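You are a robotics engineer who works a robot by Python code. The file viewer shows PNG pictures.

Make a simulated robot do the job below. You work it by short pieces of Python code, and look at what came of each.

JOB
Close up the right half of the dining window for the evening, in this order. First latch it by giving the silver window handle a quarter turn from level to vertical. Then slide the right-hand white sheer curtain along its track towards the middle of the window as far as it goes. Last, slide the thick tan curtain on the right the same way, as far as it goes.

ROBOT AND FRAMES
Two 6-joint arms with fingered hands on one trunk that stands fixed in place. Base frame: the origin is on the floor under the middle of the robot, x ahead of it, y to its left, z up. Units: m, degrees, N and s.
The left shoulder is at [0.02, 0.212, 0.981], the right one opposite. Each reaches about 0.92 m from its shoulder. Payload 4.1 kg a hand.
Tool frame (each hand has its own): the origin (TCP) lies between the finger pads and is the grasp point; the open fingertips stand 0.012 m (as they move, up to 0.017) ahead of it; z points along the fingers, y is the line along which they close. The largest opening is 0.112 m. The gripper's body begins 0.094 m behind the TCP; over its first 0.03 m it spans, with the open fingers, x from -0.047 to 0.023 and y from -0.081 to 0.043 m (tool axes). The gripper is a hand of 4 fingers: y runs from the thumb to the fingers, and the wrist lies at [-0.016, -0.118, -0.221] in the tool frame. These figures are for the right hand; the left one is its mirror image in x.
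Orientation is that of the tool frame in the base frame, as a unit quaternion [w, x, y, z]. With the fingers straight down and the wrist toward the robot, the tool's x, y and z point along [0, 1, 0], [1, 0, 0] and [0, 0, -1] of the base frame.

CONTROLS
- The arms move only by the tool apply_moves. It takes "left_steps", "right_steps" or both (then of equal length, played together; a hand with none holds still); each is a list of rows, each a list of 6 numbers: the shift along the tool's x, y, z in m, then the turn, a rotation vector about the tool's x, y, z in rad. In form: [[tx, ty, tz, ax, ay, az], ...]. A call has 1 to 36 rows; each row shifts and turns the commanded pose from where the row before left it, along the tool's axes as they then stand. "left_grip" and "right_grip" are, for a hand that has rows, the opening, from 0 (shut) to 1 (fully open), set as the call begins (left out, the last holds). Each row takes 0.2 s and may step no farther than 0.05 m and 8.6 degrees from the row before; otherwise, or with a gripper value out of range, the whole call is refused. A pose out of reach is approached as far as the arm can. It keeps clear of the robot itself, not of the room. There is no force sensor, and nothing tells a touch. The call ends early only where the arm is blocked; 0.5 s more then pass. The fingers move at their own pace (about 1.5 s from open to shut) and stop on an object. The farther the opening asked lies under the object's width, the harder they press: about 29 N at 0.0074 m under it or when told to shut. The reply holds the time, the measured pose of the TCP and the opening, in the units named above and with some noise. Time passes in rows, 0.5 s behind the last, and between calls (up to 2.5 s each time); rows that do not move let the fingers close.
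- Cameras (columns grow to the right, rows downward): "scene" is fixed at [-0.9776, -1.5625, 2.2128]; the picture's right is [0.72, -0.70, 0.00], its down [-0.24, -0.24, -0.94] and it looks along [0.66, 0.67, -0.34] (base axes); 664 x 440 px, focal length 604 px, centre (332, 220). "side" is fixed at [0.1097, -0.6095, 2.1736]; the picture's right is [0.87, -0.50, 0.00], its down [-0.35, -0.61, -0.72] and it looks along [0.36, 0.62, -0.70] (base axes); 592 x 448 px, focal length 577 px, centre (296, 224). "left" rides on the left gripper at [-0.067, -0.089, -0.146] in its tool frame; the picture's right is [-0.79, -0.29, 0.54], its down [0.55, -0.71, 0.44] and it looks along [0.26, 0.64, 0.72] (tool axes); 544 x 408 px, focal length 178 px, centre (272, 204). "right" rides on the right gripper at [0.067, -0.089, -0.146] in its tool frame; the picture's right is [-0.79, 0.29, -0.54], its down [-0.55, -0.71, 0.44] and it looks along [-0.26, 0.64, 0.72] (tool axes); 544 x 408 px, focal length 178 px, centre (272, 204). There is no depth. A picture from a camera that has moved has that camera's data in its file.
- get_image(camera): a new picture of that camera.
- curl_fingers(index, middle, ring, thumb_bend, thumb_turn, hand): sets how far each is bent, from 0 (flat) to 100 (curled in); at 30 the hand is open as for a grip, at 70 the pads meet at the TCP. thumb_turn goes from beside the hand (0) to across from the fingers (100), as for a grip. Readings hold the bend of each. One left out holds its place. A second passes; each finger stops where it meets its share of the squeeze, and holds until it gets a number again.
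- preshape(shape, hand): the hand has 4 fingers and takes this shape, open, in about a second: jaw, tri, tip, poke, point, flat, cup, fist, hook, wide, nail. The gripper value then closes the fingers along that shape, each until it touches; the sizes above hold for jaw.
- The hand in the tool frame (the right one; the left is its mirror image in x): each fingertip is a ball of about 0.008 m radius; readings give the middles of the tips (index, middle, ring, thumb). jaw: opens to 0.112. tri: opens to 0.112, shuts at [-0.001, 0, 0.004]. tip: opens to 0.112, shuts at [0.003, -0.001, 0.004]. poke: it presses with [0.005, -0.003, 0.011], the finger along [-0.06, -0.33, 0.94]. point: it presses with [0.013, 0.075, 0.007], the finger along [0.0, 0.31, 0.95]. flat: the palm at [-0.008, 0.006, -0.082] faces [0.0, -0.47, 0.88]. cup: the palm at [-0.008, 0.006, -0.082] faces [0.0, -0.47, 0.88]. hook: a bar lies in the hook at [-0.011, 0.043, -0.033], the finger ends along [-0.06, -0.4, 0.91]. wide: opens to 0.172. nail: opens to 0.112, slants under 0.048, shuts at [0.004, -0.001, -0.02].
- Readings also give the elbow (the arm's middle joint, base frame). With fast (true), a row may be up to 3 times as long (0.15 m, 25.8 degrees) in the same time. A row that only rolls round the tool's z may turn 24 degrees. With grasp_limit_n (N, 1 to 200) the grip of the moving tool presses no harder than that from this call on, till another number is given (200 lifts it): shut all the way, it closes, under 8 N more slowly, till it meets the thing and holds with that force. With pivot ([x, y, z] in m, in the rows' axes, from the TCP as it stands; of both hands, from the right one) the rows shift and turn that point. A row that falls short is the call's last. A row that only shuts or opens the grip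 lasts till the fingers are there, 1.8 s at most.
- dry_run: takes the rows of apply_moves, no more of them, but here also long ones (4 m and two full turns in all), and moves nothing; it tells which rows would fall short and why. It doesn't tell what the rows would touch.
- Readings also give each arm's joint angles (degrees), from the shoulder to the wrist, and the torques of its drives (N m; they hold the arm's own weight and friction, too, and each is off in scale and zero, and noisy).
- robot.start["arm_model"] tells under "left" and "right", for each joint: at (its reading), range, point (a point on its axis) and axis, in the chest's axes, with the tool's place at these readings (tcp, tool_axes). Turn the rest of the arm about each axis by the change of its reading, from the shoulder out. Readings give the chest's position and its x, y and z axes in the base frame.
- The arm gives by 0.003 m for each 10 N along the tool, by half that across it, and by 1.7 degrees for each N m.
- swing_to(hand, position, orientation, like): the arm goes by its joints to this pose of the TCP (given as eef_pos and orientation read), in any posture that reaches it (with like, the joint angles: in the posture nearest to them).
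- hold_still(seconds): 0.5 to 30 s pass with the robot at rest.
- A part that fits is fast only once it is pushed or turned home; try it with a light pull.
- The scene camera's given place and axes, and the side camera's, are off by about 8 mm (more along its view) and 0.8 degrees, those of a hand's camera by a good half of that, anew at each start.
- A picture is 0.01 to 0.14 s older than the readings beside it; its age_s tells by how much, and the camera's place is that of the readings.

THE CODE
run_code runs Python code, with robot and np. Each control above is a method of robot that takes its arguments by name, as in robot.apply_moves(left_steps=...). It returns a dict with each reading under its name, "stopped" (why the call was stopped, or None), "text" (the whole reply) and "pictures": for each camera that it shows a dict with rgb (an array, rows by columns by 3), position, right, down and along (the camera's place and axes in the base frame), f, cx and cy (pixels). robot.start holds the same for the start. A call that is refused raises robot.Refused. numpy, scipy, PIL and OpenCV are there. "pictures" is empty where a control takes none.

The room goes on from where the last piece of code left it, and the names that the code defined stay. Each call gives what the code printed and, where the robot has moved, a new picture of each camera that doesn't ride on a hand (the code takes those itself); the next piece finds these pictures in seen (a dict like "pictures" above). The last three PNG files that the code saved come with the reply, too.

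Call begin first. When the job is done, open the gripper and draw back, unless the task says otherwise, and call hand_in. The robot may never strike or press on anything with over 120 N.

Request:
begin()

```text
The code runs in /workdir/runs/start0.
clock: 0.0
left_eef_pos: [0.3944, 0.2132, 1.1831]
left_orientation: [0.0, 0.707, 0.707, 0.0]
left_gripper_width: 0.1115
left_shape: jaw
left_bend: [30.0, 30.0, 30.0, 30.0, 97.0]
left_fingertips: [[-0.0126, 0.0627, 0.004], [0.011, 0.0646, 0.0042], [0.0342, 0.0643, -0.0007], [0.0, -0.0647, 0.0016]]
left_joint angles: [-36.4, -6.5, 0.0, 106.0, -40.0, 63.9, 42.5]
left_joint torques: [-1.97, -2.59, 0.38, -6.31, -1.38, -0.67, 0.08]
left_elbow: [0.0159, 0.3452, 1.334]
right_eef_pos: [0.3949, -0.2125, 1.1836]
right_orientation: [-0.001, 0.707, 0.707, -0.001]
right_gripper_width: 0.1113
right_shape: jaw
right_bend: [30.0, 30.0, 30.0, 30.0, 97.0]
right_fingertips: [[0.0113, 0.0634, 0.0031], [-0.0114, 0.0647, 0.0043], [-0.0342, 0.064, 0.0003], [0.0001, -0.0639, 0.0019]]
right_joint angles: [-36.4, -6.5, 0.0, 106.0, -40.0, 63.9, 42.5]
right_joint torques: [-1.88, -2.22, -0.17, -5.41, -1.24, -0.77, 0.06]
right_elbow: [0.0159, -0.3462, 1.3317]
chest position: [0.0005, 0.0004, 0.9799]
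chest axes: [[1.0, 0.0, 0.0], [0.0, 1.0, 0.0], [0.0, 0.0, 1.0]]
at 0 s; pictures: scene, side
```

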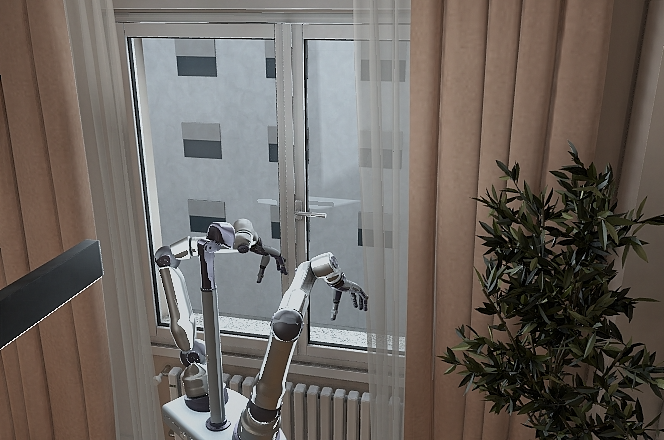

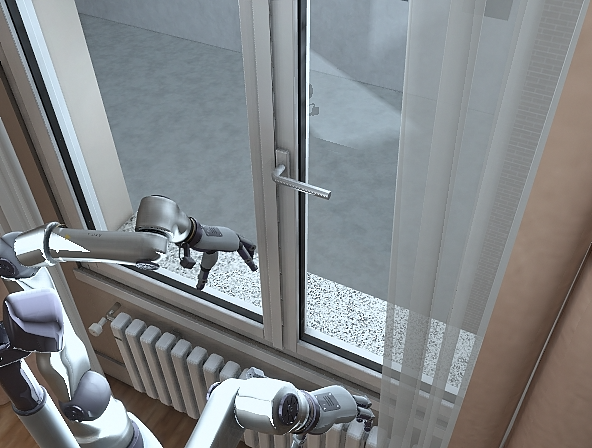

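```python
import numpy as np, json
from PIL import Image
print(robot.start.keys())
print(robot.start["arm_model"])
for c in ["scene","side","left","right"]:
    r=robot.get_image(camera=c)
    p=r["pictures"][c]
    print(c,{k:v for k,v in p.items() if k!='rgb'})
    im=Image.fromarray(p["rgb"]); 
    im=im.resize((im.width*2,im.height*2),Image.LANCZOS)
    im.save(f"{c}0.png")
```

```text
dict_keys(['stopped', 'text', 'clock', 'left_eef_pos', 'left_orientation', 'left_gripper_width', 'left_shape', 'left_bend', 'left_fingertips', 'left_joint angles', 'left_joint torques', 'left_elbow', 'right_eef_pos', 'right_orientation', 'right_gripper_width', 'right_shape', 'right_bend', 'right_fingertips', 'right_joint angles', 'right_joint torques', 'right_elbow', 'chest position', 'chest axes', 'pictures', 'arm_model'])
{'left': {'at': [-36.42, -6.53, 0.0, 105.96, -40.04, 63.88, 42.47], 'range': [[-129.0, 129.0], [-84.0, 118.0], [0.0, 0.0], [2.0, 147.0], [-164.0, 164.0], [-115.0, 115.0], [-172.0, 172.0]], 'point': [[0.02, 0.1566, -0.1514], [0.02, 0.2119, 0.0], [0.0098, 0.257, 0.1016], [0.015, 0.3436, 0.35], [0.0911, 0.2981, 0.3891], [0.2764, 0.2285, 0.4234], [0.3186, 0.2285, 0.3675]], 'axis': [[0.0, 0.3429, 0.9394], [0.5937, 0.7559, -0.2759], [0.0, 0.0, 0.0], [0.5937, 0.7559, -0.2759], [-0.7938, 0.6063, -0.0468], [0.5394, 0.7375, 0.4064], [-0.6018, 0.0, 0.7987]], 'slides': [False, False, False, False, False, False, False], 'tcp': [0.3946, 0.212, 0.2021], 'tool_axes': [[0.0001, 1.0, 0.0], [1.0, -0.0001, -0.0001], [-0.0001, 0.0, -1.0]]}, 'right': {'at': [-36.42, -6.54, 0.0, 105.96, -40.04, 63.88, 42.46], 'range': [[-129.0, 129.0], [-84.0, 118.0], [0.0, 0.0], [2.0, 147.0], [-164.0, 164.0], [-115.0, 115.0], [-172.0, 172.0]], 'point': [[0.02, -0.1566, -0.1514], [0.02, -0.2119, 0.0], [0.0098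, -0.2571, 0.1016], [0.0149, -0.3436, 0.35], [0.0911, -0.2981, 0.3891], [0.2764, -0.2285, 0.4235], [0.3185, -0.2285, 0.3676]], 'axis': [[0.0, 0.3429, -0.9394], [-0.5937, 0.7559, 0.2759], [0.0, 0.0, 0.0], [-0.5937, 0.7559, 0.2759], [0.7938, 0.6064, 0.047], [-0.5394, 0.7376, -0.4063], [0.6018, 0.0001, -0.7987]], 'slides': [False, False, False, False, False, False, False], 'tcp': [0.3946, -0.212, 0.2021], 'tool_axes': [[-0.0003, 1.0, -0.0001], [1.0, 0.0003, 0.0], [0.0, -0.0001, -1.0]]}}
scene {'position': array([-0.9776, -1.5625,  2.2128]), 'right': array([ 0.7165, -0.6976,  0.    ]), 'down': array([-0.2357, -0.2421, -0.9412]), 'along': array([ 0.6565,  0.6744, -0.3379]), 'f': 604.4, 'cx': 332.0, 'cy': 220.0, 'age_s': 0.091}
side {'position': array([ 0.1097, -0.6095,  2.1736]), 'right': array([ 0.8664, -0.4994,  0.    ]), 'down': array([-0.3491, -0.6056, -0.7151]), 'along': array([ 0.3571,  0.6196, -0.699 ]), 'f': 577.1, 'cx': 296.0, 'cy': 224.0, 'age_s': 0.065}
left {'position': array([0.3052, 0.1449, 1.33  ]), 'right': array([-0.2865, -0.7921, -0.5389]), 'down': array([-0.7109,  0.5529, -0.4347]), 'along': array([ 0.6423,  0.2586, -0.7215]), 'f': 178.5, 'cx': 272.0, 'cy': 204.0, 'age_s': 0.084}
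right {'position': array([ 0.304 , -0.1456,  1.3288]), 'right': array([ 0.2858, -0.7921,  0.5394]), 'down': array([-0.7099, -0.5531, -0.436 ]), 'along': array([ 0.6437, -0.2583, -0.7204]), 'f': 178.5, 'cx': 272.0, 'cy': 204.0, 'age_s': 0.088}
at 0 s; pictures: side0.png, left0.png, right0.png
```

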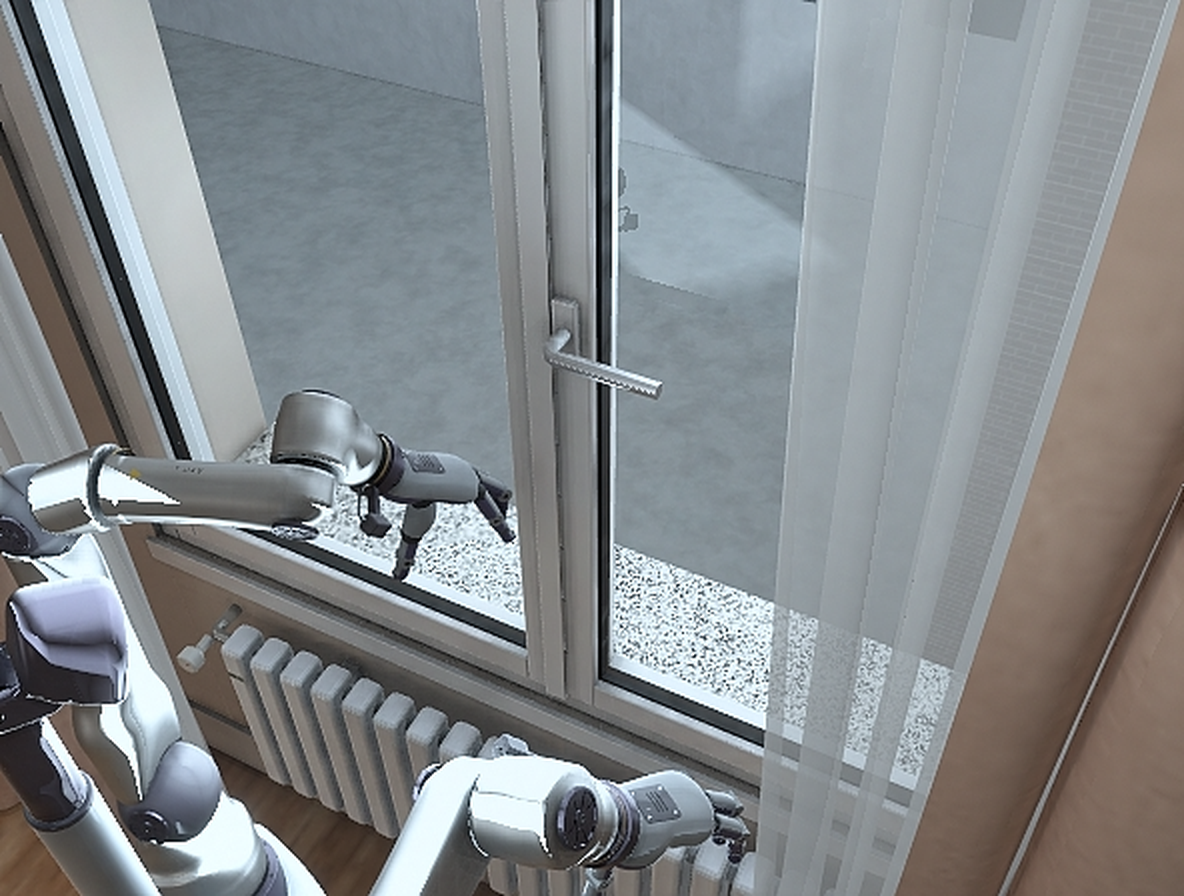

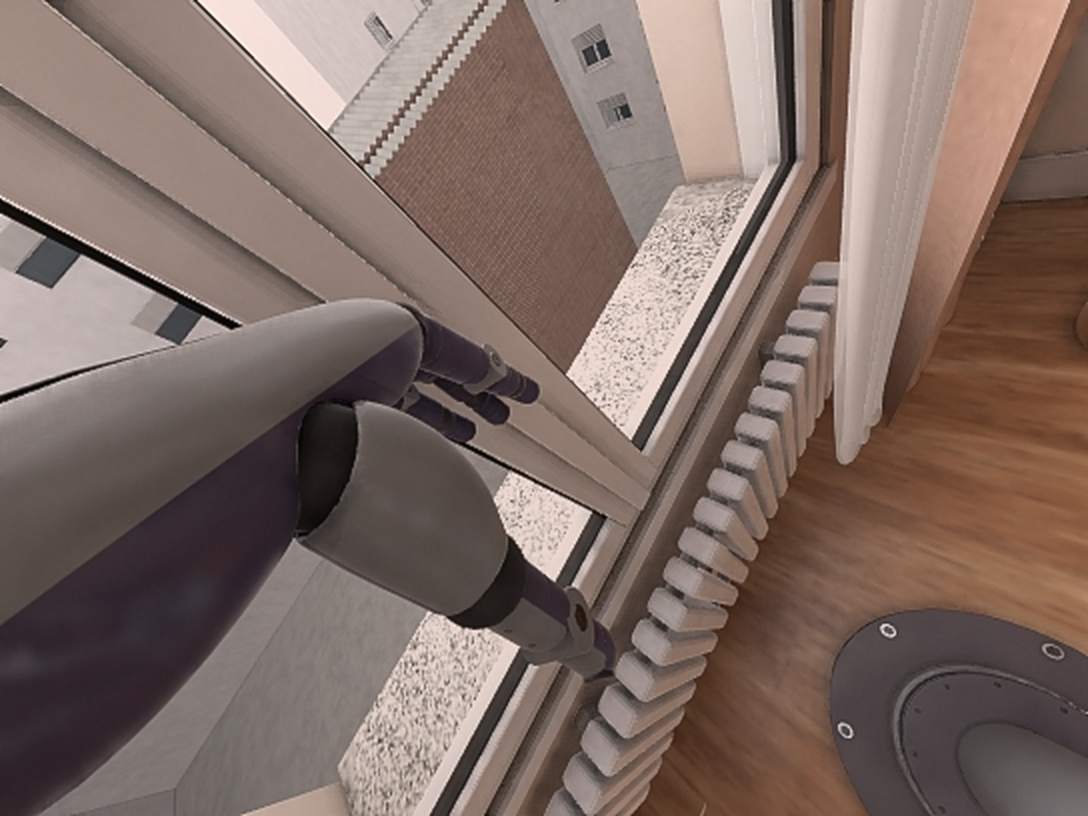

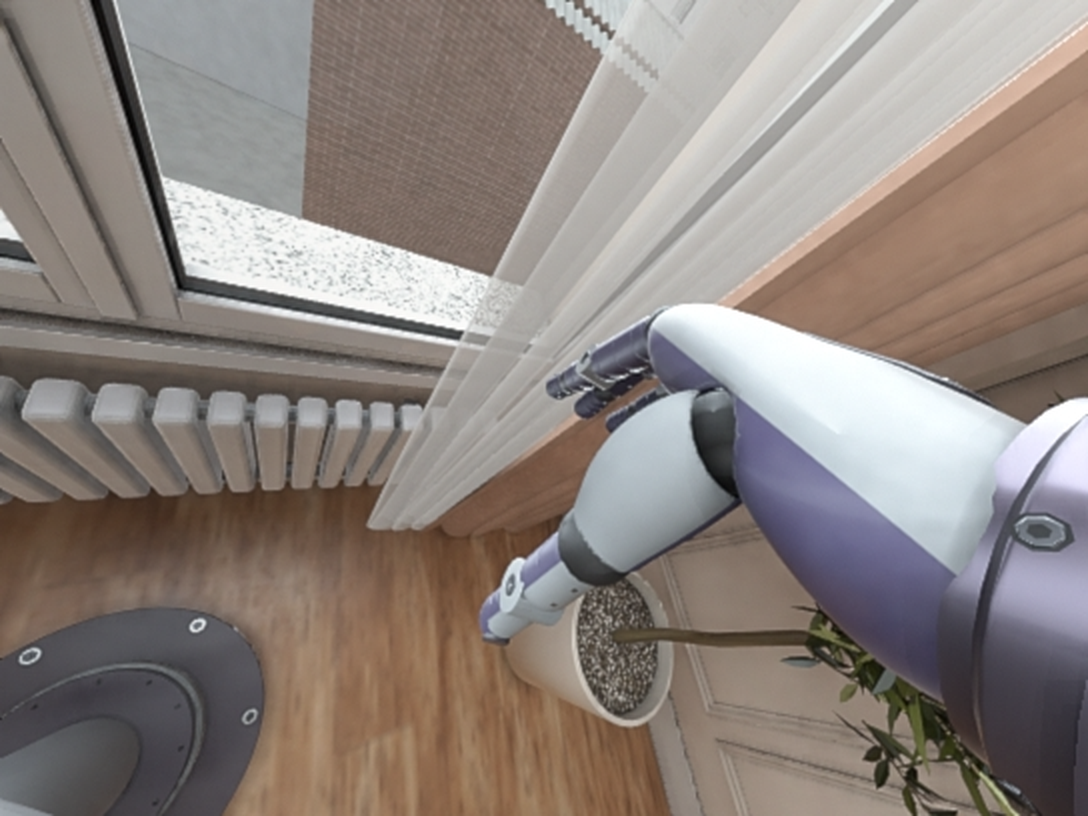

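View /workdir/runs/start0/scene0.png

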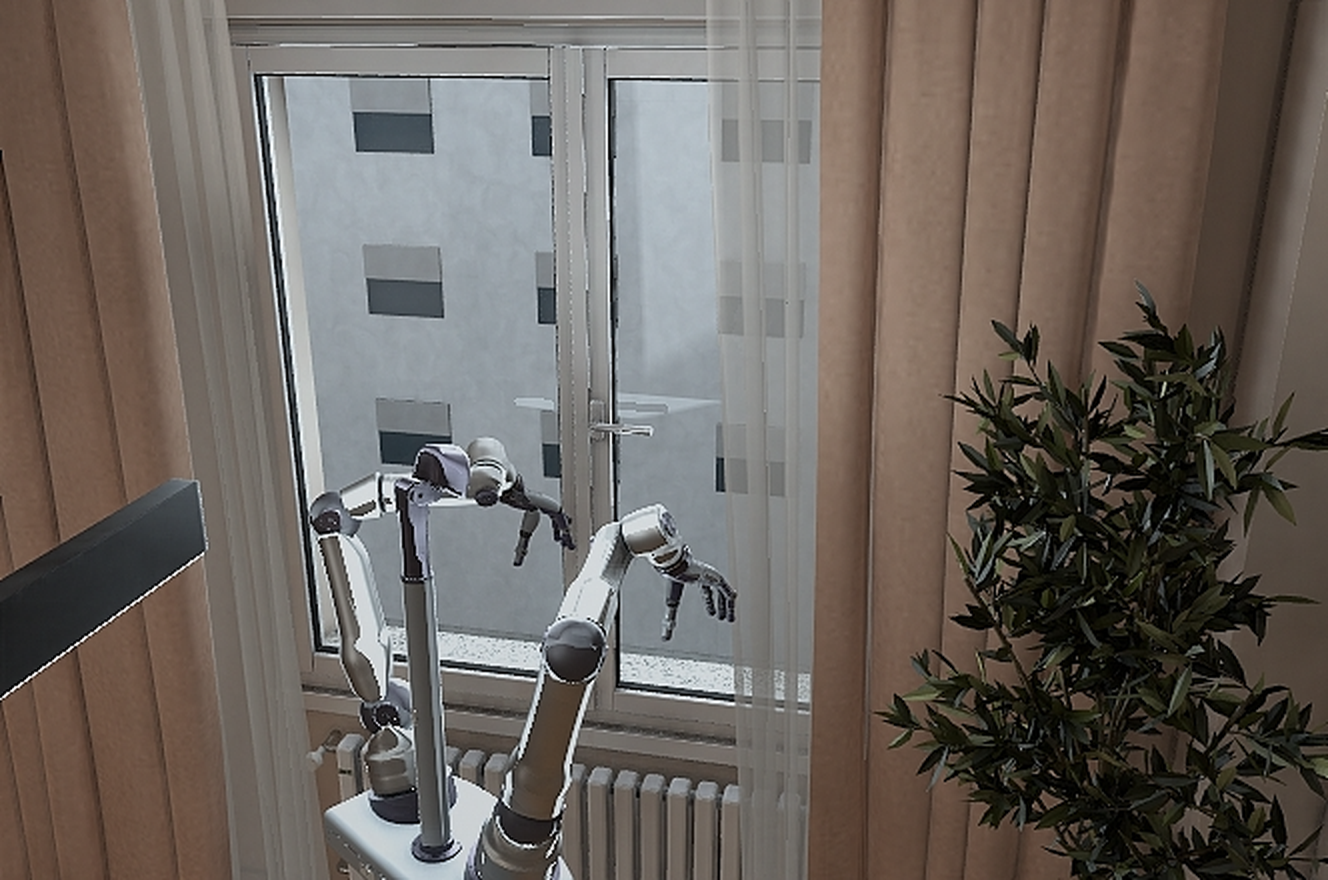

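```python
from scipy.spatial.transform import Rotation as Rot
from PIL import ImageDraw
P0={c:robot.get_image(camera=c)["pictures"][c] for c in ["scene","side","left","right"]}
def ray(p,u,v):
    d=p["along"]+p["right"]*(u-p["cx"])/p["f"]+p["down"]*(v-p["cy"])/p["f"]
    return np.array(p["position"]),d/np.linalg.norm(d)
def proj(p,X):
    d=np.array(X)-p["position"]; z=d@p["along"]
    return np.array([p["cx"]+p["f"]*(d@p["right"])/z,p["cy"]+p["f"]*(d@p["down"])/z])
def tri(*obs):
    A=np.zeros((3,3));b=np.zeros(3);rs=[]
    for p,u,v in obs:
        o,d=ray(p,u,v);M=np.eye(3)-np.outer(d,d);A+=M;b+=M@o;rs.append((o,M))
    X=np.linalg.solve(A,b)
    return X,[round(float(np.linalg.norm(M@(X-o))),4) for o,M in rs]
def onplane(p,u,v,n,c):
    o,d=ray(p,u,v);n=np.array(n,float);t=(c-n@o)/(n@d);return o+t*d
def crop(p,box,s,name,grid=10,marks=None):
    im=Image.fromarray(p["rgb"]).crop(box);im=im.resize((im.width*s,im.height*s),Image.BICUBIC)
    d=ImageDraw.Draw(im)
    if grid:
        for u in range((box[0]//grid+1)*grid,box[2],grid):
            x=(u-box[0])*s;d.line([(x,0),(x,8)],fill=(255,255,0));d.text((x+2,8),str(u),fill=(255,255,0))
        for v in range((box[1]//grid+1)*grid,box[3],grid):
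            y=(v-box[1])*s;d.line([(0,y),(8,y)],fill=(255,255,0));d.text((10,y-4),str(v),fill=(255,255,0))
    if marks is not None:
        for X in marks:
            u,v=proj(p,X);x=(u-box[0])*s;y=(v-box[1])*s
            d.ellipse([x-3,y-3,x+3,y+3],outline=(255,0,0))
    im.save(name)
crop(P0["scene"],(270,180,350,240),12,"a.png")
crop(P0["side"],(255,135,345,215),11,"b.png")
```

```text
at 0 s; pictures: a.png, b.png
```

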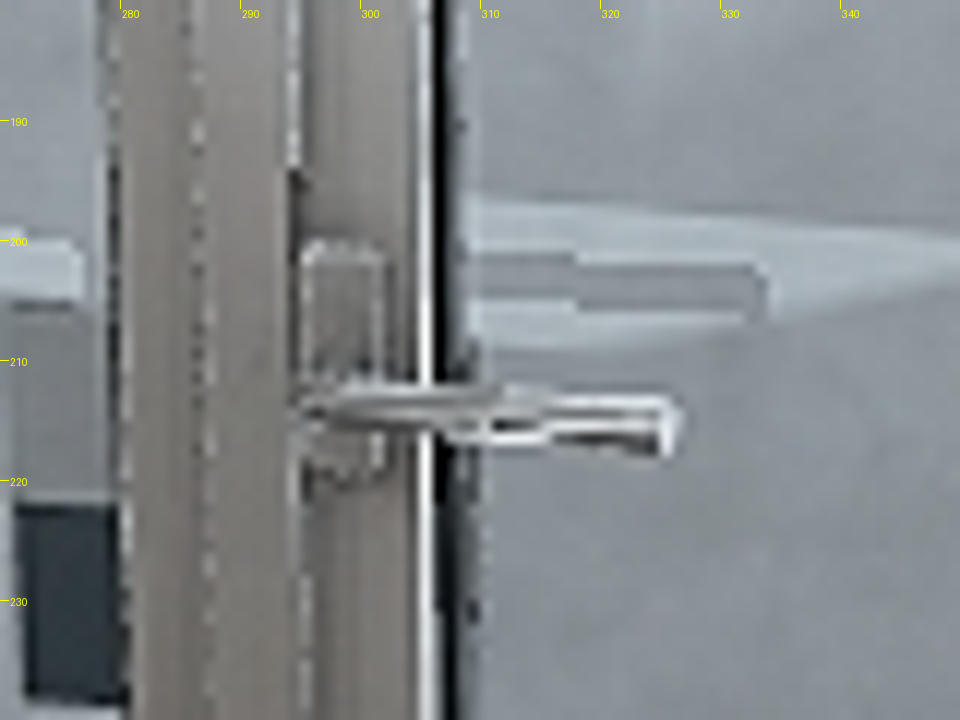

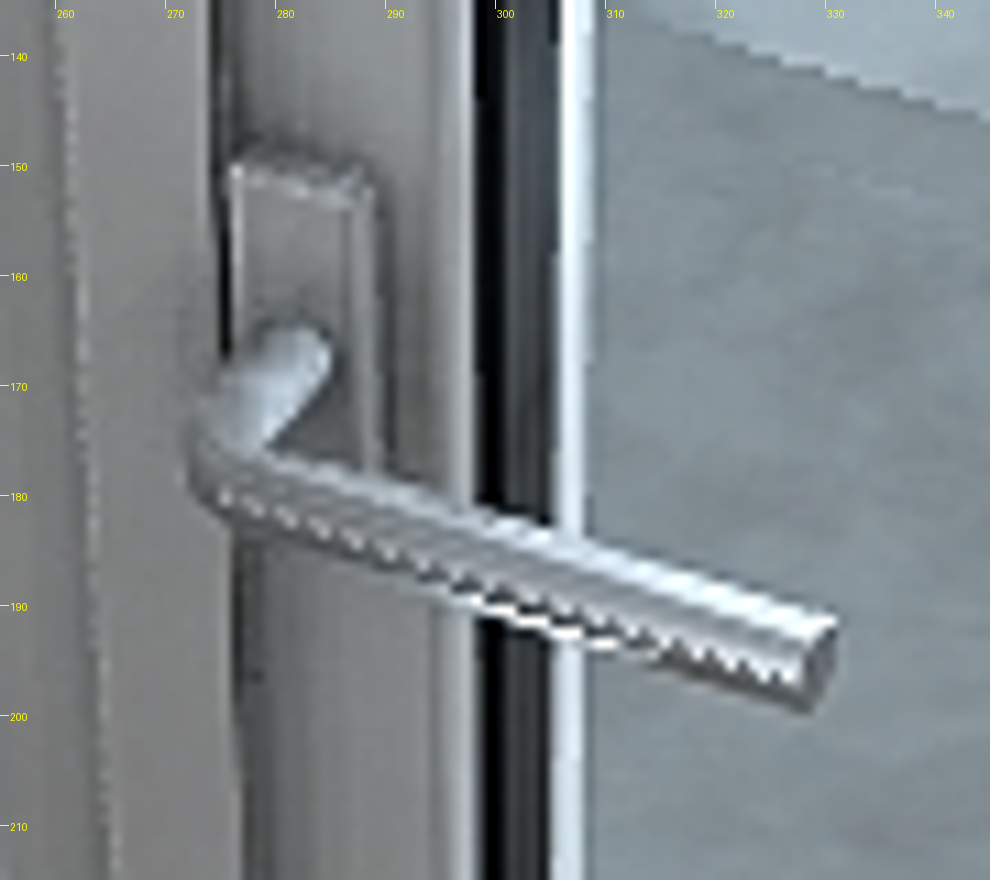

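```python
S,D,L,R=P0["scene"],P0["side"],P0["left"],P0["right"]
print("tip",tri((S,326,215.5),(D,329.5,195.5)))
print("elbow",tri((S,296,213.5),(D,275,176)))
print("plate top",tri((S,298.5,201),(D,282,151.5)))
print("right glass BL corner",tri((S,309,343),(D,300,340),(R,89,145)))
print("left glass BR corner",tri((D,263,323),(L,319,225)))
print("left glass BL corner",tri((S,157,324),(L,397,80)))
# fingertips check
def q2R(q): return Rot.from_quat([q[1],q[2],q[3],q[0]]).as_matrix()
def tips(r,h):
    return [np.array(r[h+"_eef_pos"])+q2R(r[h+"_orientation"])@np.array(t) for t in r[h+"_fingertips"]]
T=tips(robot.start,"left")+tips(robot.start,"right")
crop(S,(240,230,400,340),6,"a.png",marks=T)
crop(D,(170,220,400,448),4,"b.png",marks=T)
```

```text
tip (array([0.59956371, 0.09863621, 1.41118664]), [0.0047, 0.0047])
elbow (array([0.53552702, 0.20809796, 1.40865871]), [0.0048, 0.0048])
plate top (array([0.560067  , 0.22007663, 1.45411581]), [0.0053, 0.0053])
right glass BL corner (array([0.59470808, 0.20970795, 0.77704432]), [0.0063, 0.0004, 0.0066])
left glass BR corner (array([0.47736148, 0.1844412 , 0.98463471]), [0.0097, 0.0097])
left glass BL corner (array([0.02738014, 0.22569941, 1.30078883]), [0.2036, 0.2036])
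at 0 s; pictures: a.png, b.png
```

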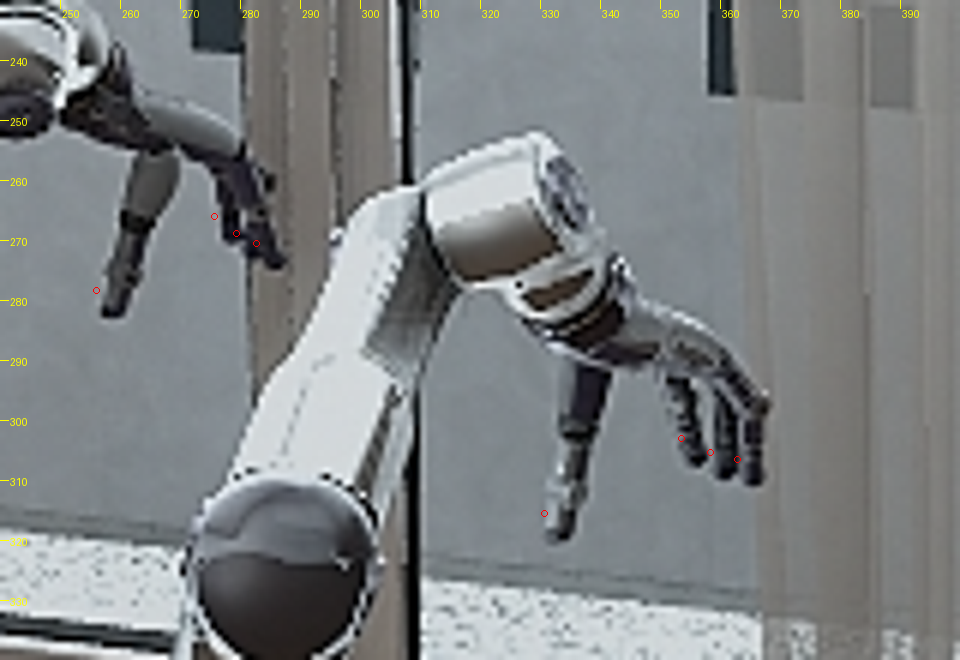

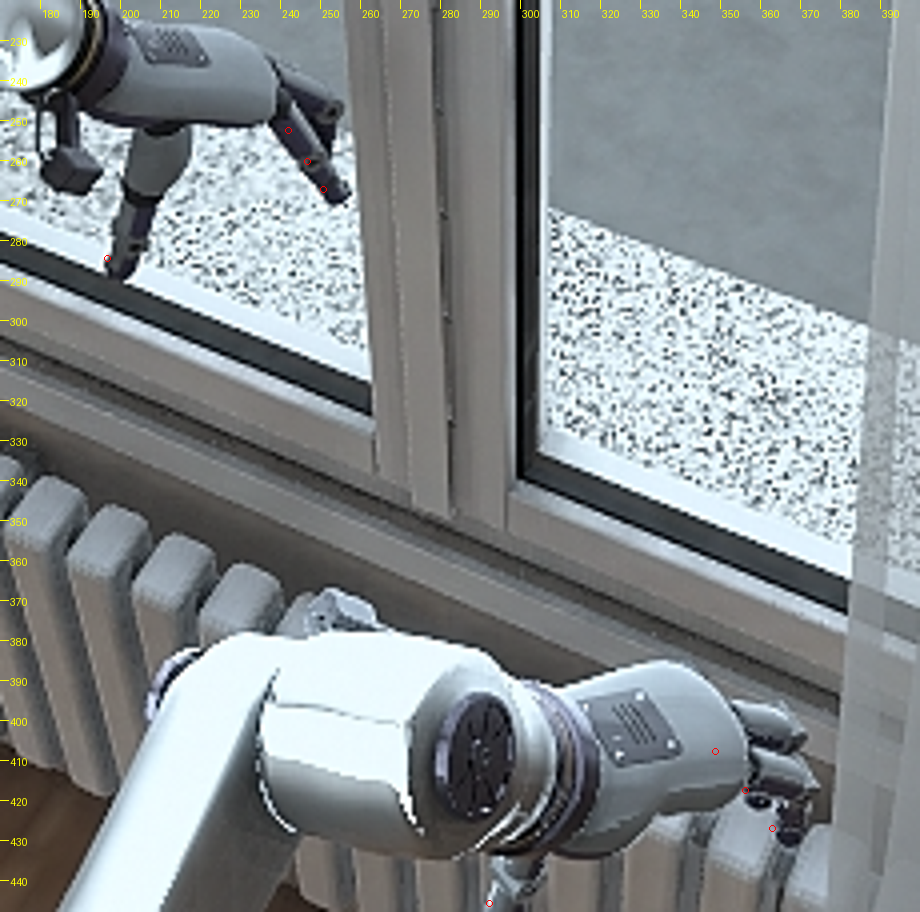

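```python
def hdir(p,a,b,z):
    A=onplane(p,*a,[0,0,1],z);B=onplane(p,*b,[0,0,1],z);d=B-A
    return A.round(3),B.round(3),np.degrees(np.arctan2(d[1],d[0])).round(1)
print("side bottom seal",hdir(D,(170,284),(381,373),0.78))
print("side lever",hdir(D,(275,176),(329.5,195.5),1.41))
print("scene bottom",hdir(S,(157,324),(405,352),0.78))
print("right bottom",hdir(R,(89,145),(228,170),0.78))
print("left bottom",hdir(L,(397,80),(319,225),0.78), hdir(L,(397,80),(222,408),0.78))
crop(R,(0,0,544,408),2,"a.png",grid=20)
crop(L,(0,0,544,408),2,"b.png",grid=20)
```

```text
side bottom seal (array([0.347, 0.59 , 0.78 ]), array([0.732, 0.005, 0.78 ]), np.float64(-56.6))
side lever (array([0.533, 0.212, 1.41 ]), array([0.598, 0.104, 1.41 ]), np.float64(-58.8))
scene bottom (array([0.193, 0.83 , 0.78 ]), array([ 0.846, -0.146,  0.78 ]), np.float64(-56.2))
right bottom (array([0.588, 0.212, 0.78 ]), array([ 0.809, -0.115,  0.78 ]), np.float64(-56.1))
left bottom (array([ 0.951, -0.325,  0.78 ]), array([0.596, 0.214, 0.78 ]), np.float64(123.4)) (array([ 0.951, -0.325,  0.78 ]), array([0.259, 0.718, 0.78 ]), np.float64(123.6))
at 0 s; pictures: a.png, b.png
```

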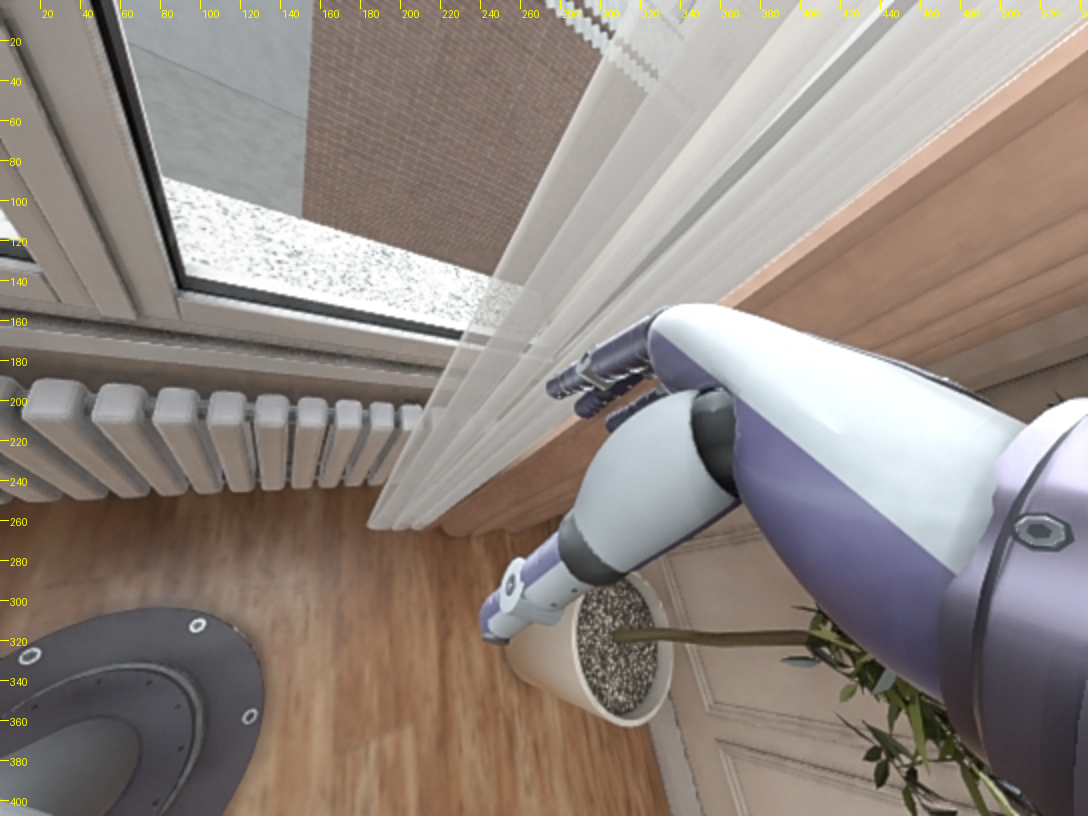

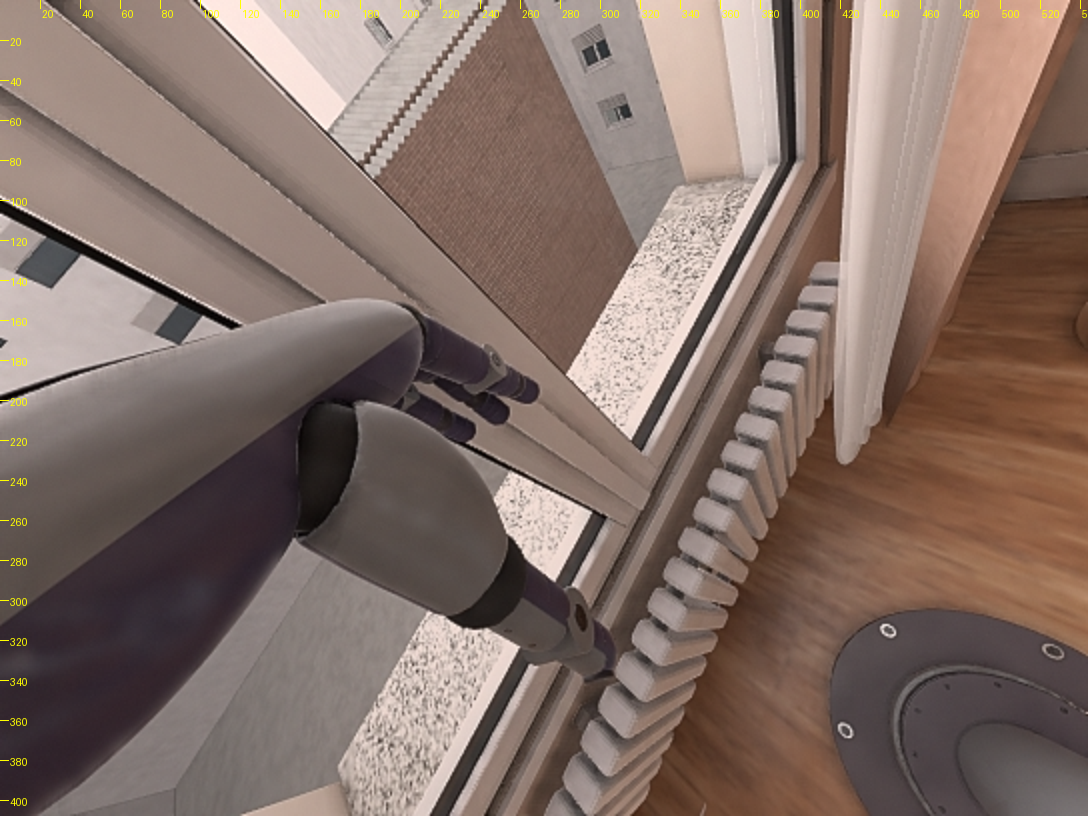

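```python
th=np.radians(33.6)
N=np.array([np.cos(th),np.sin(th),0]);B=np.array([-np.sin(th),np.cos(th),0]);Z=np.array([0,0,1.])
W=np.stack([N,B,Z],1)
def w2b(*v): return W@np.array(v if len(v)==3 else v[0],float)
def b2w(X): return (W.T@np.array(X)).round(4)
def vline(*obs):
    A=[];b=[]
    for p,u,v in obs:
        o,d=ray(p,u,v);n=np.array([-d[1],d[0]]);n/=np.linalg.norm(n);A.append(n);b.append(n@o[:2])
    A=np.array(A);b=np.array(b);x=np.linalg.lstsq(A,b,rcond=None)[0]
    return x.round(3),b2w([x[0],x[1],0])[:2],(A@x-b).round(3)
print("sheer edge",vline((S,354-3,0),(S,369-3,400),(D,408-3,0),(D,379-3,440),(R,315,0),(R,185,263),(L,425,0),(L,418,225)))
print("tan edge",vline((S,411-3,0),(S,404-3,430),(D,591-3,5),(D,447-3,440),(R,544,20),(R,362,151),(L,484,0),(L,445,200)))
for u,v in [(185,263),(195,265),(207,265),(222,262),(230,268)]:
    print(b2w(onplane(R,u,v,Z,0.02)))
AM=robot.start["arm_model"];CH=np.array([0,0,0.981])
def fk(h,q,full=False):
    m=AM[h];Rm=np.eye(3);t=np.zeros(3);pts=[]
    for i in range(7):
        ax=np.array(m["axis"][i]);pt=np.array(m["point"][i])
        pts.append(Rm@pt+t+CH)
        if np.linalg.norm(ax)<.5: continue
        Ri=Rot.from_rotvec(ax/np.linalg.norm(ax)*np.radians(q[i]-m["at"][i])).as_matrix()
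        t=t+Rm@(pt-Ri@pt);Rm=Rm@Ri
    p=Rm@np.array(m["tcp"])+t+CH;Ro=Rm@np.array(m["tool_axes"]).T
    return (p,Ro,pts) if full else (p,Ro)
from scipy.optimize import least_squares
IDX=[0,1,3,4,5,6]
def ik(h,p,Rt,q0):
    m=AM[h];lo=np.array(m["range"])[IDX,0];hi=np.array(m["range"])[IDX,1]
    def f(x):
        q=np.zeros(7);q[IDX]=x;pp,RR=fk(h,q)
        return np.r_[pp-p,0.3*Rot.from_matrix(RR@Rt.T).as_rotvec()]
    s=least_squares(f,np.clip(np.array(q0,float)[IDX],lo+.01,hi-.01),bounds=(lo,hi),x_scale=50,max_nfev=60)
    q=np.zeros(7);q[IDX]=s.x
    return q,np.linalg.norm(s.fun)
def allik(h,p,Rt,n=25):
    rng=np.random.default_rng(0);rg=np.array(AM[h]["range"]);out=[]
    for i in range(n):
        q,e=ik(h,p,Rt,rng.uniform(rg[:,0],rg[:,1]))
        if e<1e-3 and not any(np.abs(q-o).max()<2 for o in out): out.append(q)
    return out
def Ryz(y,z):
    z=np.array(z,float);z/=np.linalg.norm(z);y=np.array(y,float);y=y-z*(y@z);y/=np.linalg.norm(y)
    return np.stack([np.cross(y,z),y,z],1)
np.set_printoptions(suppress=True,precision=3,linewidth=150)
piv=w2b(0.555,-0.123,1.41)
for h in ["right","left"]:
  for ang in [0,45,90]:
    Rr=Rot.from_rotvec(N*np.radians(ang)).as_matrix()
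    p=piv+Rr@(-B*0.075);Rt=Rr@Ryz(Z,N)
    print(h,ang,b2w(p))
    for q in allik(h,p,Rt,14): print("   ",q.round(0),"elbow",fk(h,q,True)[2][3])
```

```text
sheer edge (array([ 0.568, -0.133]), array([ 0.3997, -0.4252]), array([-0.048,  0.03 , -0.036,  0.035, -0.019,  0.065, -0.037, -0.011]))
tan edge (array([ 0.631, -0.29 ]), array([ 0.3645, -0.5908]), array([-0.025,  0.017, -0.013,  0.01 ,  0.015,  0.015, -0.033,  0.006]))
[ 0.3981 -0.516   0.02  ]
[ 0.378  -0.5766  0.02  ]
[ 0.3685 -0.6538  0.02  ]
[ 0.3764 -0.7601  0.02  ]
[ 0.3273 -0.8153  0.02  ]
right 0 [ 0.555 -0.198  1.41 ]
    [-47.  30.   0.  85.   5. -49. -23.] elbow [ 0.168 -0.168  1.322]
right 45 [ 0.555 -0.176  1.357]
    [-56.  35.   0.  79.  45. -62. -14.] elbow [ 0.158 -0.117  1.316]
right 90 [ 0.555 -0.123  1.335]
    [ -60.   39.    0.   85. -107.   69. -162.] elbow [ 0.153 -0.088  1.308]
    [-62.  42.   0.  57.  85. -66. -10.] elbow [ 0.148 -0.068  1.301]
left 0 [ 0.555 -0.198  1.41 ]
    [ -31.   23.    0.  101. -149.   91.  118.] elbow [0.172 0.241 1.322]
    [-44.  24.   0.  85.  38. -85. -80.] elbow [0.153 0.204 1.33 ]
left 45 [ 0.555 -0.176  1.357]
    [ -23.    8.    0.  116. -161.   62.   89.] elbow [0.102 0.303 1.334]
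    [ -40.    9.    0.  103.   39.  -59. -113.] elbow [0.094 0.277 1.342]
left 90 [ 0.555 -0.123  1.335]
    [ -22.   -4.    0.  117. -137.   29.   31.] elbow [0.03  0.336 1.334]
at 0 s; pictures: none, as the robot has not moved
```

```python
crop(S,(320,0,480,440),3,"a.png",grid=20)
crop(D,(350,0,592,448),3,"b.png",grid=20)
crop(L,(380,0,544,260),4,"c.png",grid=20)
```

```text
at 0 s; pictures: a.png, b.png, c.png
```

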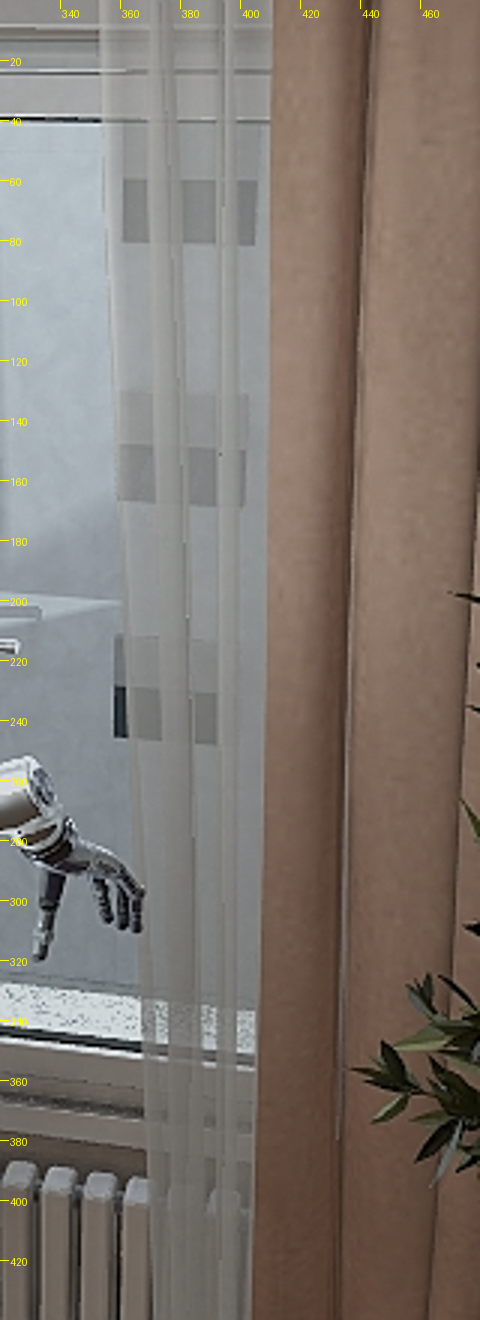

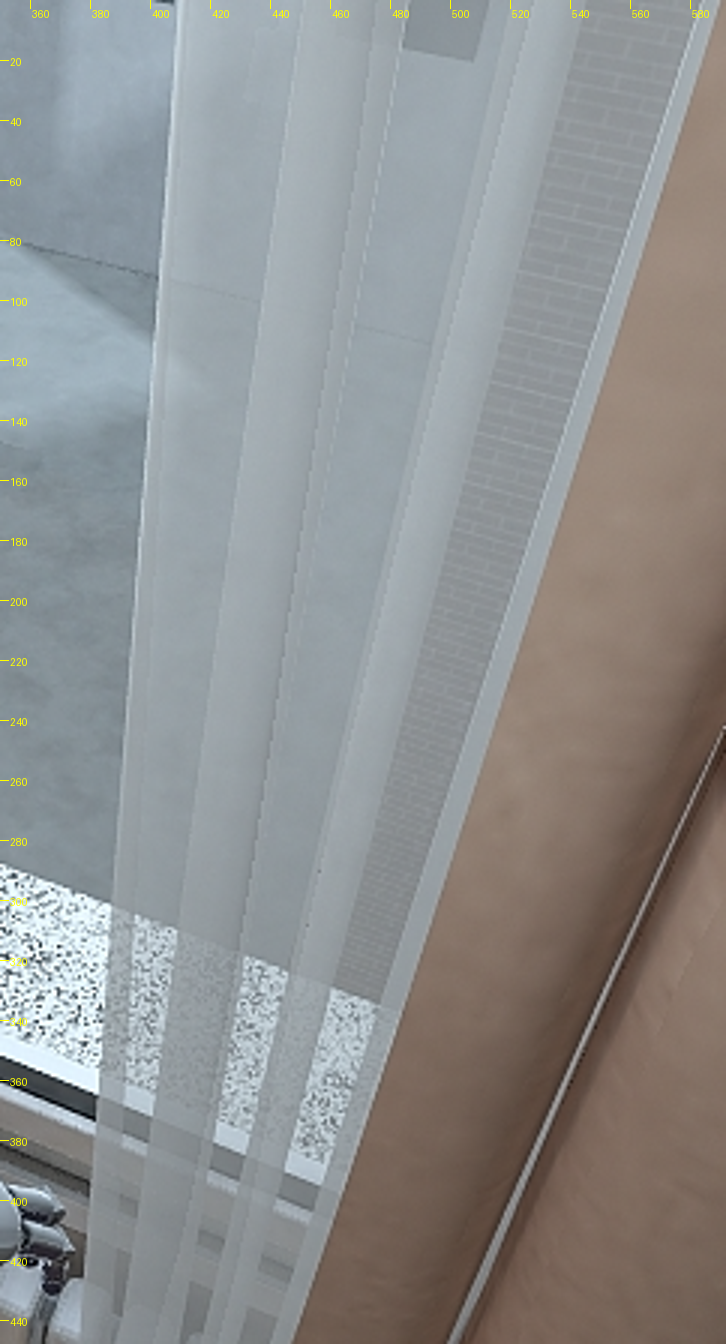

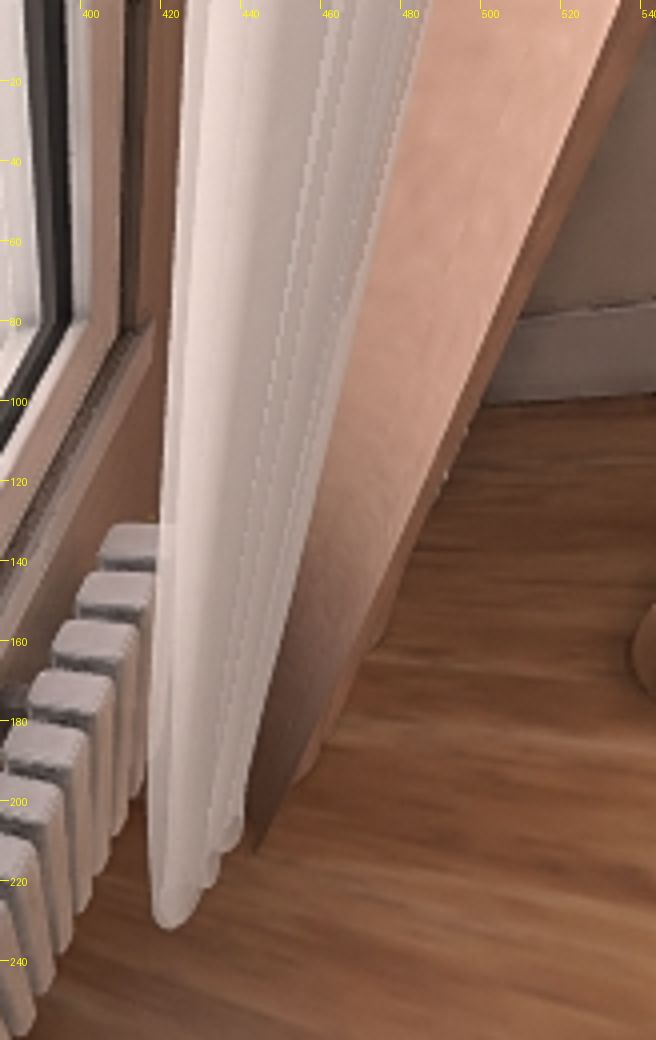

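```python
from scipy.spatial.transform import Slerp
ST={"r":robot.start}
CMD={h:(np.array(robot.start[h+"_eef_pos"]),q2R(robot.start[h+"_orientation"])) for h in ["left","right"]}
def meas(h,r=None):
    r=r or ST["r"];return np.array(r[h+"_eef_pos"]),q2R(r[h+"_orientation"])
def R2q(Rm):
    q=Rot.from_matrix(Rm).as_quat();return [float(q[3]),float(q[0]),float(q[1]),float(q[2])]
def interp(p0,R0,p1,R1,ds=0.03,da=6):
    rv=Rot.from_matrix(R1@R0.T).as_rotvec()
    n=max(1,int(np.ceil(max(np.linalg.norm(p1-p0)/ds,np.degrees(np.linalg.norm(rv))/da))))
    return [(p0+(p1-p0)*k/n,Rot.from_rotvec(rv*k/n).as_matrix()@R0) for k in range(1,n+1)]
def rows(p0,R0,poses):
    out=[]
    for p,Rm in poses:
        out.append([float(x) for x in np.r_[R0.T@(p-p0),Rot.from_matrix(R0.T@Rm).as_rotvec()]]);p0,R0=p,Rm
    return out
def status(h,r=None):
    r=r or ST["r"];p,Rm=meas(h,r);pc,Rc=CMD[h]
    print(h,"t",r["clock"],"w",b2w(p),"err(w)",b2w(p-pc),"rot err",np.degrees(W.T@Rot.from_matrix(Rm@Rc.T).as_rotvec()).round(1),"open",r[h+"_gripper_width"],"q",r[h+"_joint angles"],"tq",r[h+"_joint torques"],"stopped",r["stopped"])
def run(h,poses,grip=None,quiet=False,**kw):
    while poses:
        ch,poses=poses[:36],poses[36:]
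        a={h+"_steps":rows(*CMD[h],ch)}
        if grip is not None:a[h+"_grip"]=grip
        r=robot.apply_moves(**a,**kw);ST["r"]=r;CMD[h]=ch[-1]
        if r["stopped"]:
            status(h);print(r["text"]);CMD[h]=meas(h);return r
    if not quiet:status(h)
    return r
def goto(h,p,Rm=None,grip=None,ds=0.03,da=6,**kw):
    Rm=CMD[h][1] if Rm is None else Rm
    return run(h,interp(*CMD[h],np.array(p,float),Rm,ds,da),grip,**kw)
def sim(h,poses,q=None,every=1):
    q=np.array(ST["r"][h+"_joint angles"] if q is None else q,float)
    for i,(p,Rm) in enumerate(poses):
        q,e=ik(h,p,Rm,q);pts=fk(h,q,True)[2]
        if i%every==0 or i==len(poses)-1 or e>1e-3:print(i,b2w(p),q.round(0),round(e,4),"elb",b2w(pts[3]),"wr",b2w(pts[5]))
    return q
def dry(h,poses):
    r=robot.dry_run(**{h+"_steps":rows(*CMD[h],poses)});print(r["text"])
def img(c): return robot.get_image(camera=c)["pictures"][c]
RH=Ryz(Z,N)
ps=interp(*CMD["left"],w2b(0.40,-0.08,1.20),CMD["left"][1])
ps+=interp(*ps[-1],w2b(0.42,-0.17,1.41),RH)
sim("left",ps,every=2);dry("left",ps)
```

```text
0 [ 0.431 -0.054  1.189] [-40.  -6.   0. 106. -41.  66.  46.] 0.0 elb [0.204 0.274 1.332] wr [0.342 0.025 1.41 ]
2 [ 0.4  -0.08  1.2 ] [-47.  -4.   0. 104. -42.  70.  52.] 0.0 elb [0.207 0.262 1.335] wr [ 0.311 -0.001  1.421]
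4 [ 0.403 -0.091  1.226] [-53.  -5.   0. 109. -55.  70.  64.] 0.0 elb [0.205 0.269 1.333] wr [ 0.269 -0.006  1.421]
6 [ 0.405 -0.102  1.252] [-57.  -5.   0. 114. -69.  72.  75.] 0.0 elb [0.205 0.269 1.333] wr [ 0.232 -0.016  1.414]
8 [ 0.407 -0.114  1.279] [-59.  -4.   0. 118. -82.  75.  85.] 0.0 elb [0.205 0.261 1.336] wr [ 0.203 -0.03   1.399]
10 [ 0.41  -0.125  1.305] [-60.  -1.   0. 121. -94.  80.  93.] 0.0 elb [0.204 0.246 1.339] wr [ 0.182 -0.048  1.379]
12 [ 0.412 -0.136  1.331] [ -58.    2.    0.  122. -106.   85.  101.] 0.0 elb [0.204 0.225 1.343] wr [ 0.171 -0.07   1.357]
14 [ 0.415 -0.147  1.357] [ -56.    6.    0.  123. -117.   92.  106.] 0.0 elb [0.206 0.199 1.346] wr [ 0.17  -0.096  1.333]
16 [ 0.417 -0.159  1.384] [ -52.   11.    0.  121. -128.   99.  110.] 0.0 elb [0.213 0.169 1.347] wr [ 0.179 -0.123  1.311]
18 [ 0.42 -0.17  1.41] [ -48.   16.    0.  117. -139.  106.  112.] 0.0 elb [0.224 0.136 1.343] wr [ 0.199 -0.153  1.292]
every row is in reach
left fingertips at the last pose, as now bent (base frame): [[0.454, 0.082, 1.472], [0.441, 0.101, 1.473], [0.425, 0.118, 1.473], [0.446, 0.091, 1.345]]
at 0 s; pictures: scene, side
```

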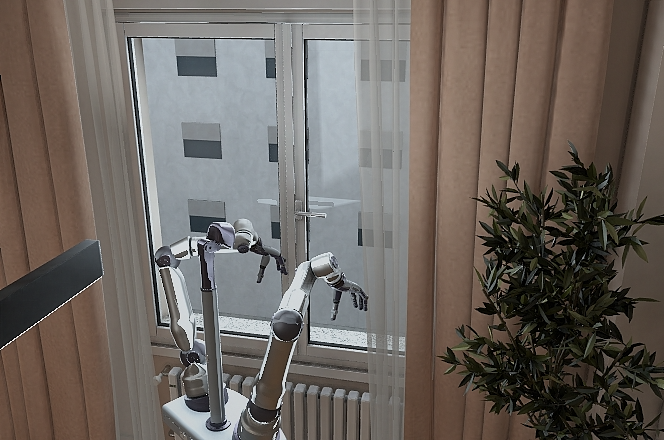

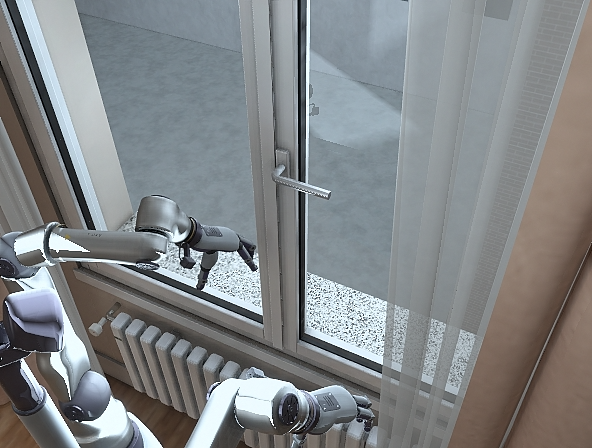

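```python
run("left",ps)
L1=img("left");S1=img("scene");D1=img("side");r1=ST["r"]
crop(L1,(0,0,544,408),2,"a.png",grid=20,marks=tips(r1,"left")+[piv,piv-B*0.126])
```

```text
left t 4.2 w [ 0.42  -0.172  1.408] err(w) [ 0.    -0.002 -0.002] rot err [-0.1  0.1 -0.1] open 0.1116 q [-47.6, 16.0, 0.0, 117.2, -138.7, 106.0, 112.6] tq [-2.45, -9.11, 0.29, -5.59, -0.62, 0.49, 0.13] stopped None
at 4 s; pictures: scene, side, a.png
```

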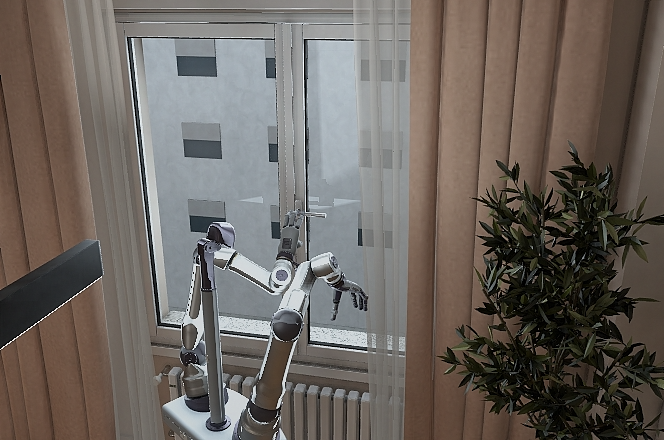

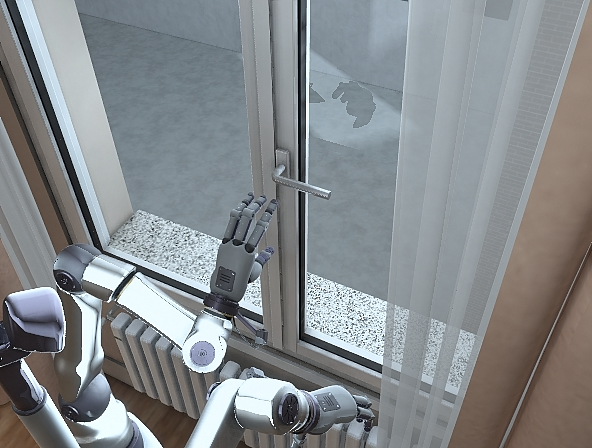

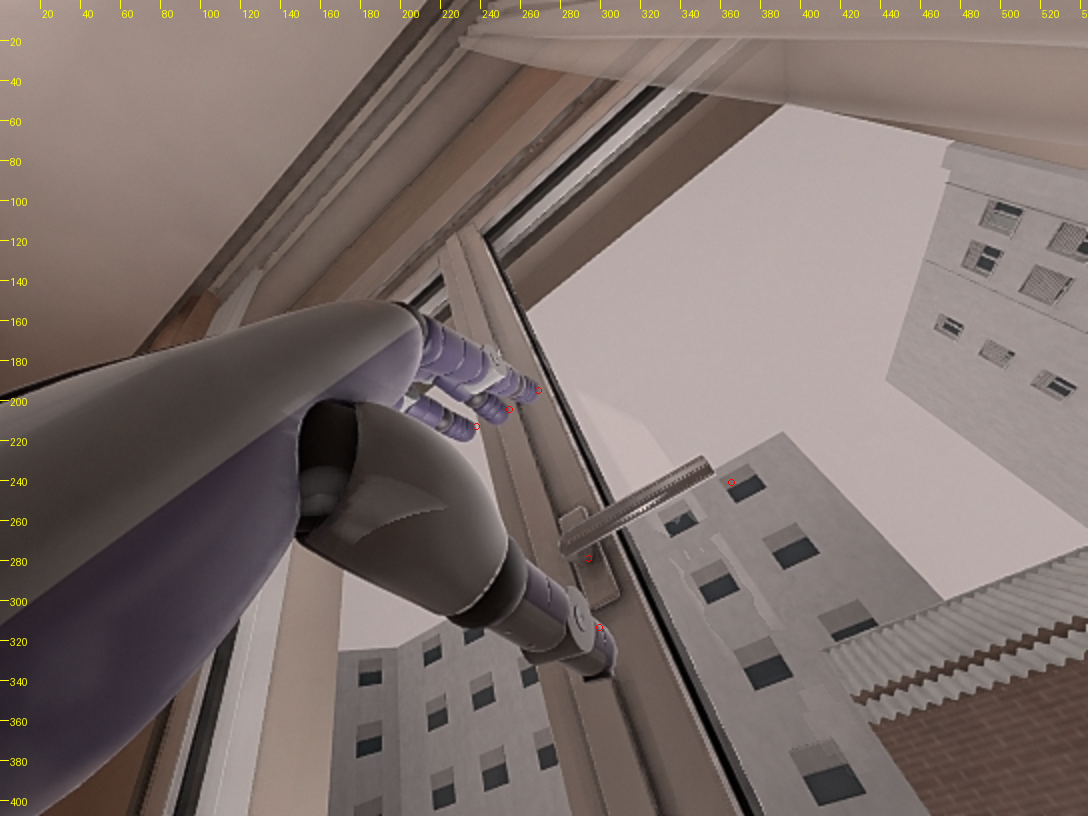

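```python
goto("left",w2b(0.44,-0.20,1.50));L2=img("left");S2=img("scene");D2=img("side");r2=ST["r"]
goto("left",w2b(0.45,-0.10,1.44));L3=img("left");S3=img("scene");D3=img("side");r3=ST["r"]
def cc(p,X,hw,s,name,marks=None,grid=10):
    u,v=proj(p,X).astype(int);crop(p,(u-hw,v-hw,u+hw,v+hw),s,name,grid,marks)
mid=piv-B*0.06
cc(L1,mid,60,7,"a.png");cc(L2,mid,70,6,"b.png");cc(L3,mid,70,6,"c.png")
```

```text
left t 5.5 w [ 0.44  -0.202  1.5  ] err(w) [ 0.    -0.002  0.   ] rot err [-0.  -0.1  0.1] open 0.1116 q [-48.2, 20.3, 0.0, 93.5, -140.5, 91.6, 99.3] tq [-2.86, -10.45, 0.27, -5.94, -0.59, 0.27, 0.12] stopped None
left t 6.8 w [ 0.45  -0.101  1.44 ] err(w) [-0.    -0.001 -0.   ] rot err [-0.  -0.3 -0.2] open 0.1116 q [-41.9, 4.4, 0.0, 121.1, -143.2, 97.3, 111.0] tq [-2.74, -5.17, 0.31, -5.9, -0.45, 0.48, 0.05] stopped None
at 7 s; pictures: scene, side, a.png, b.png, c.png
```

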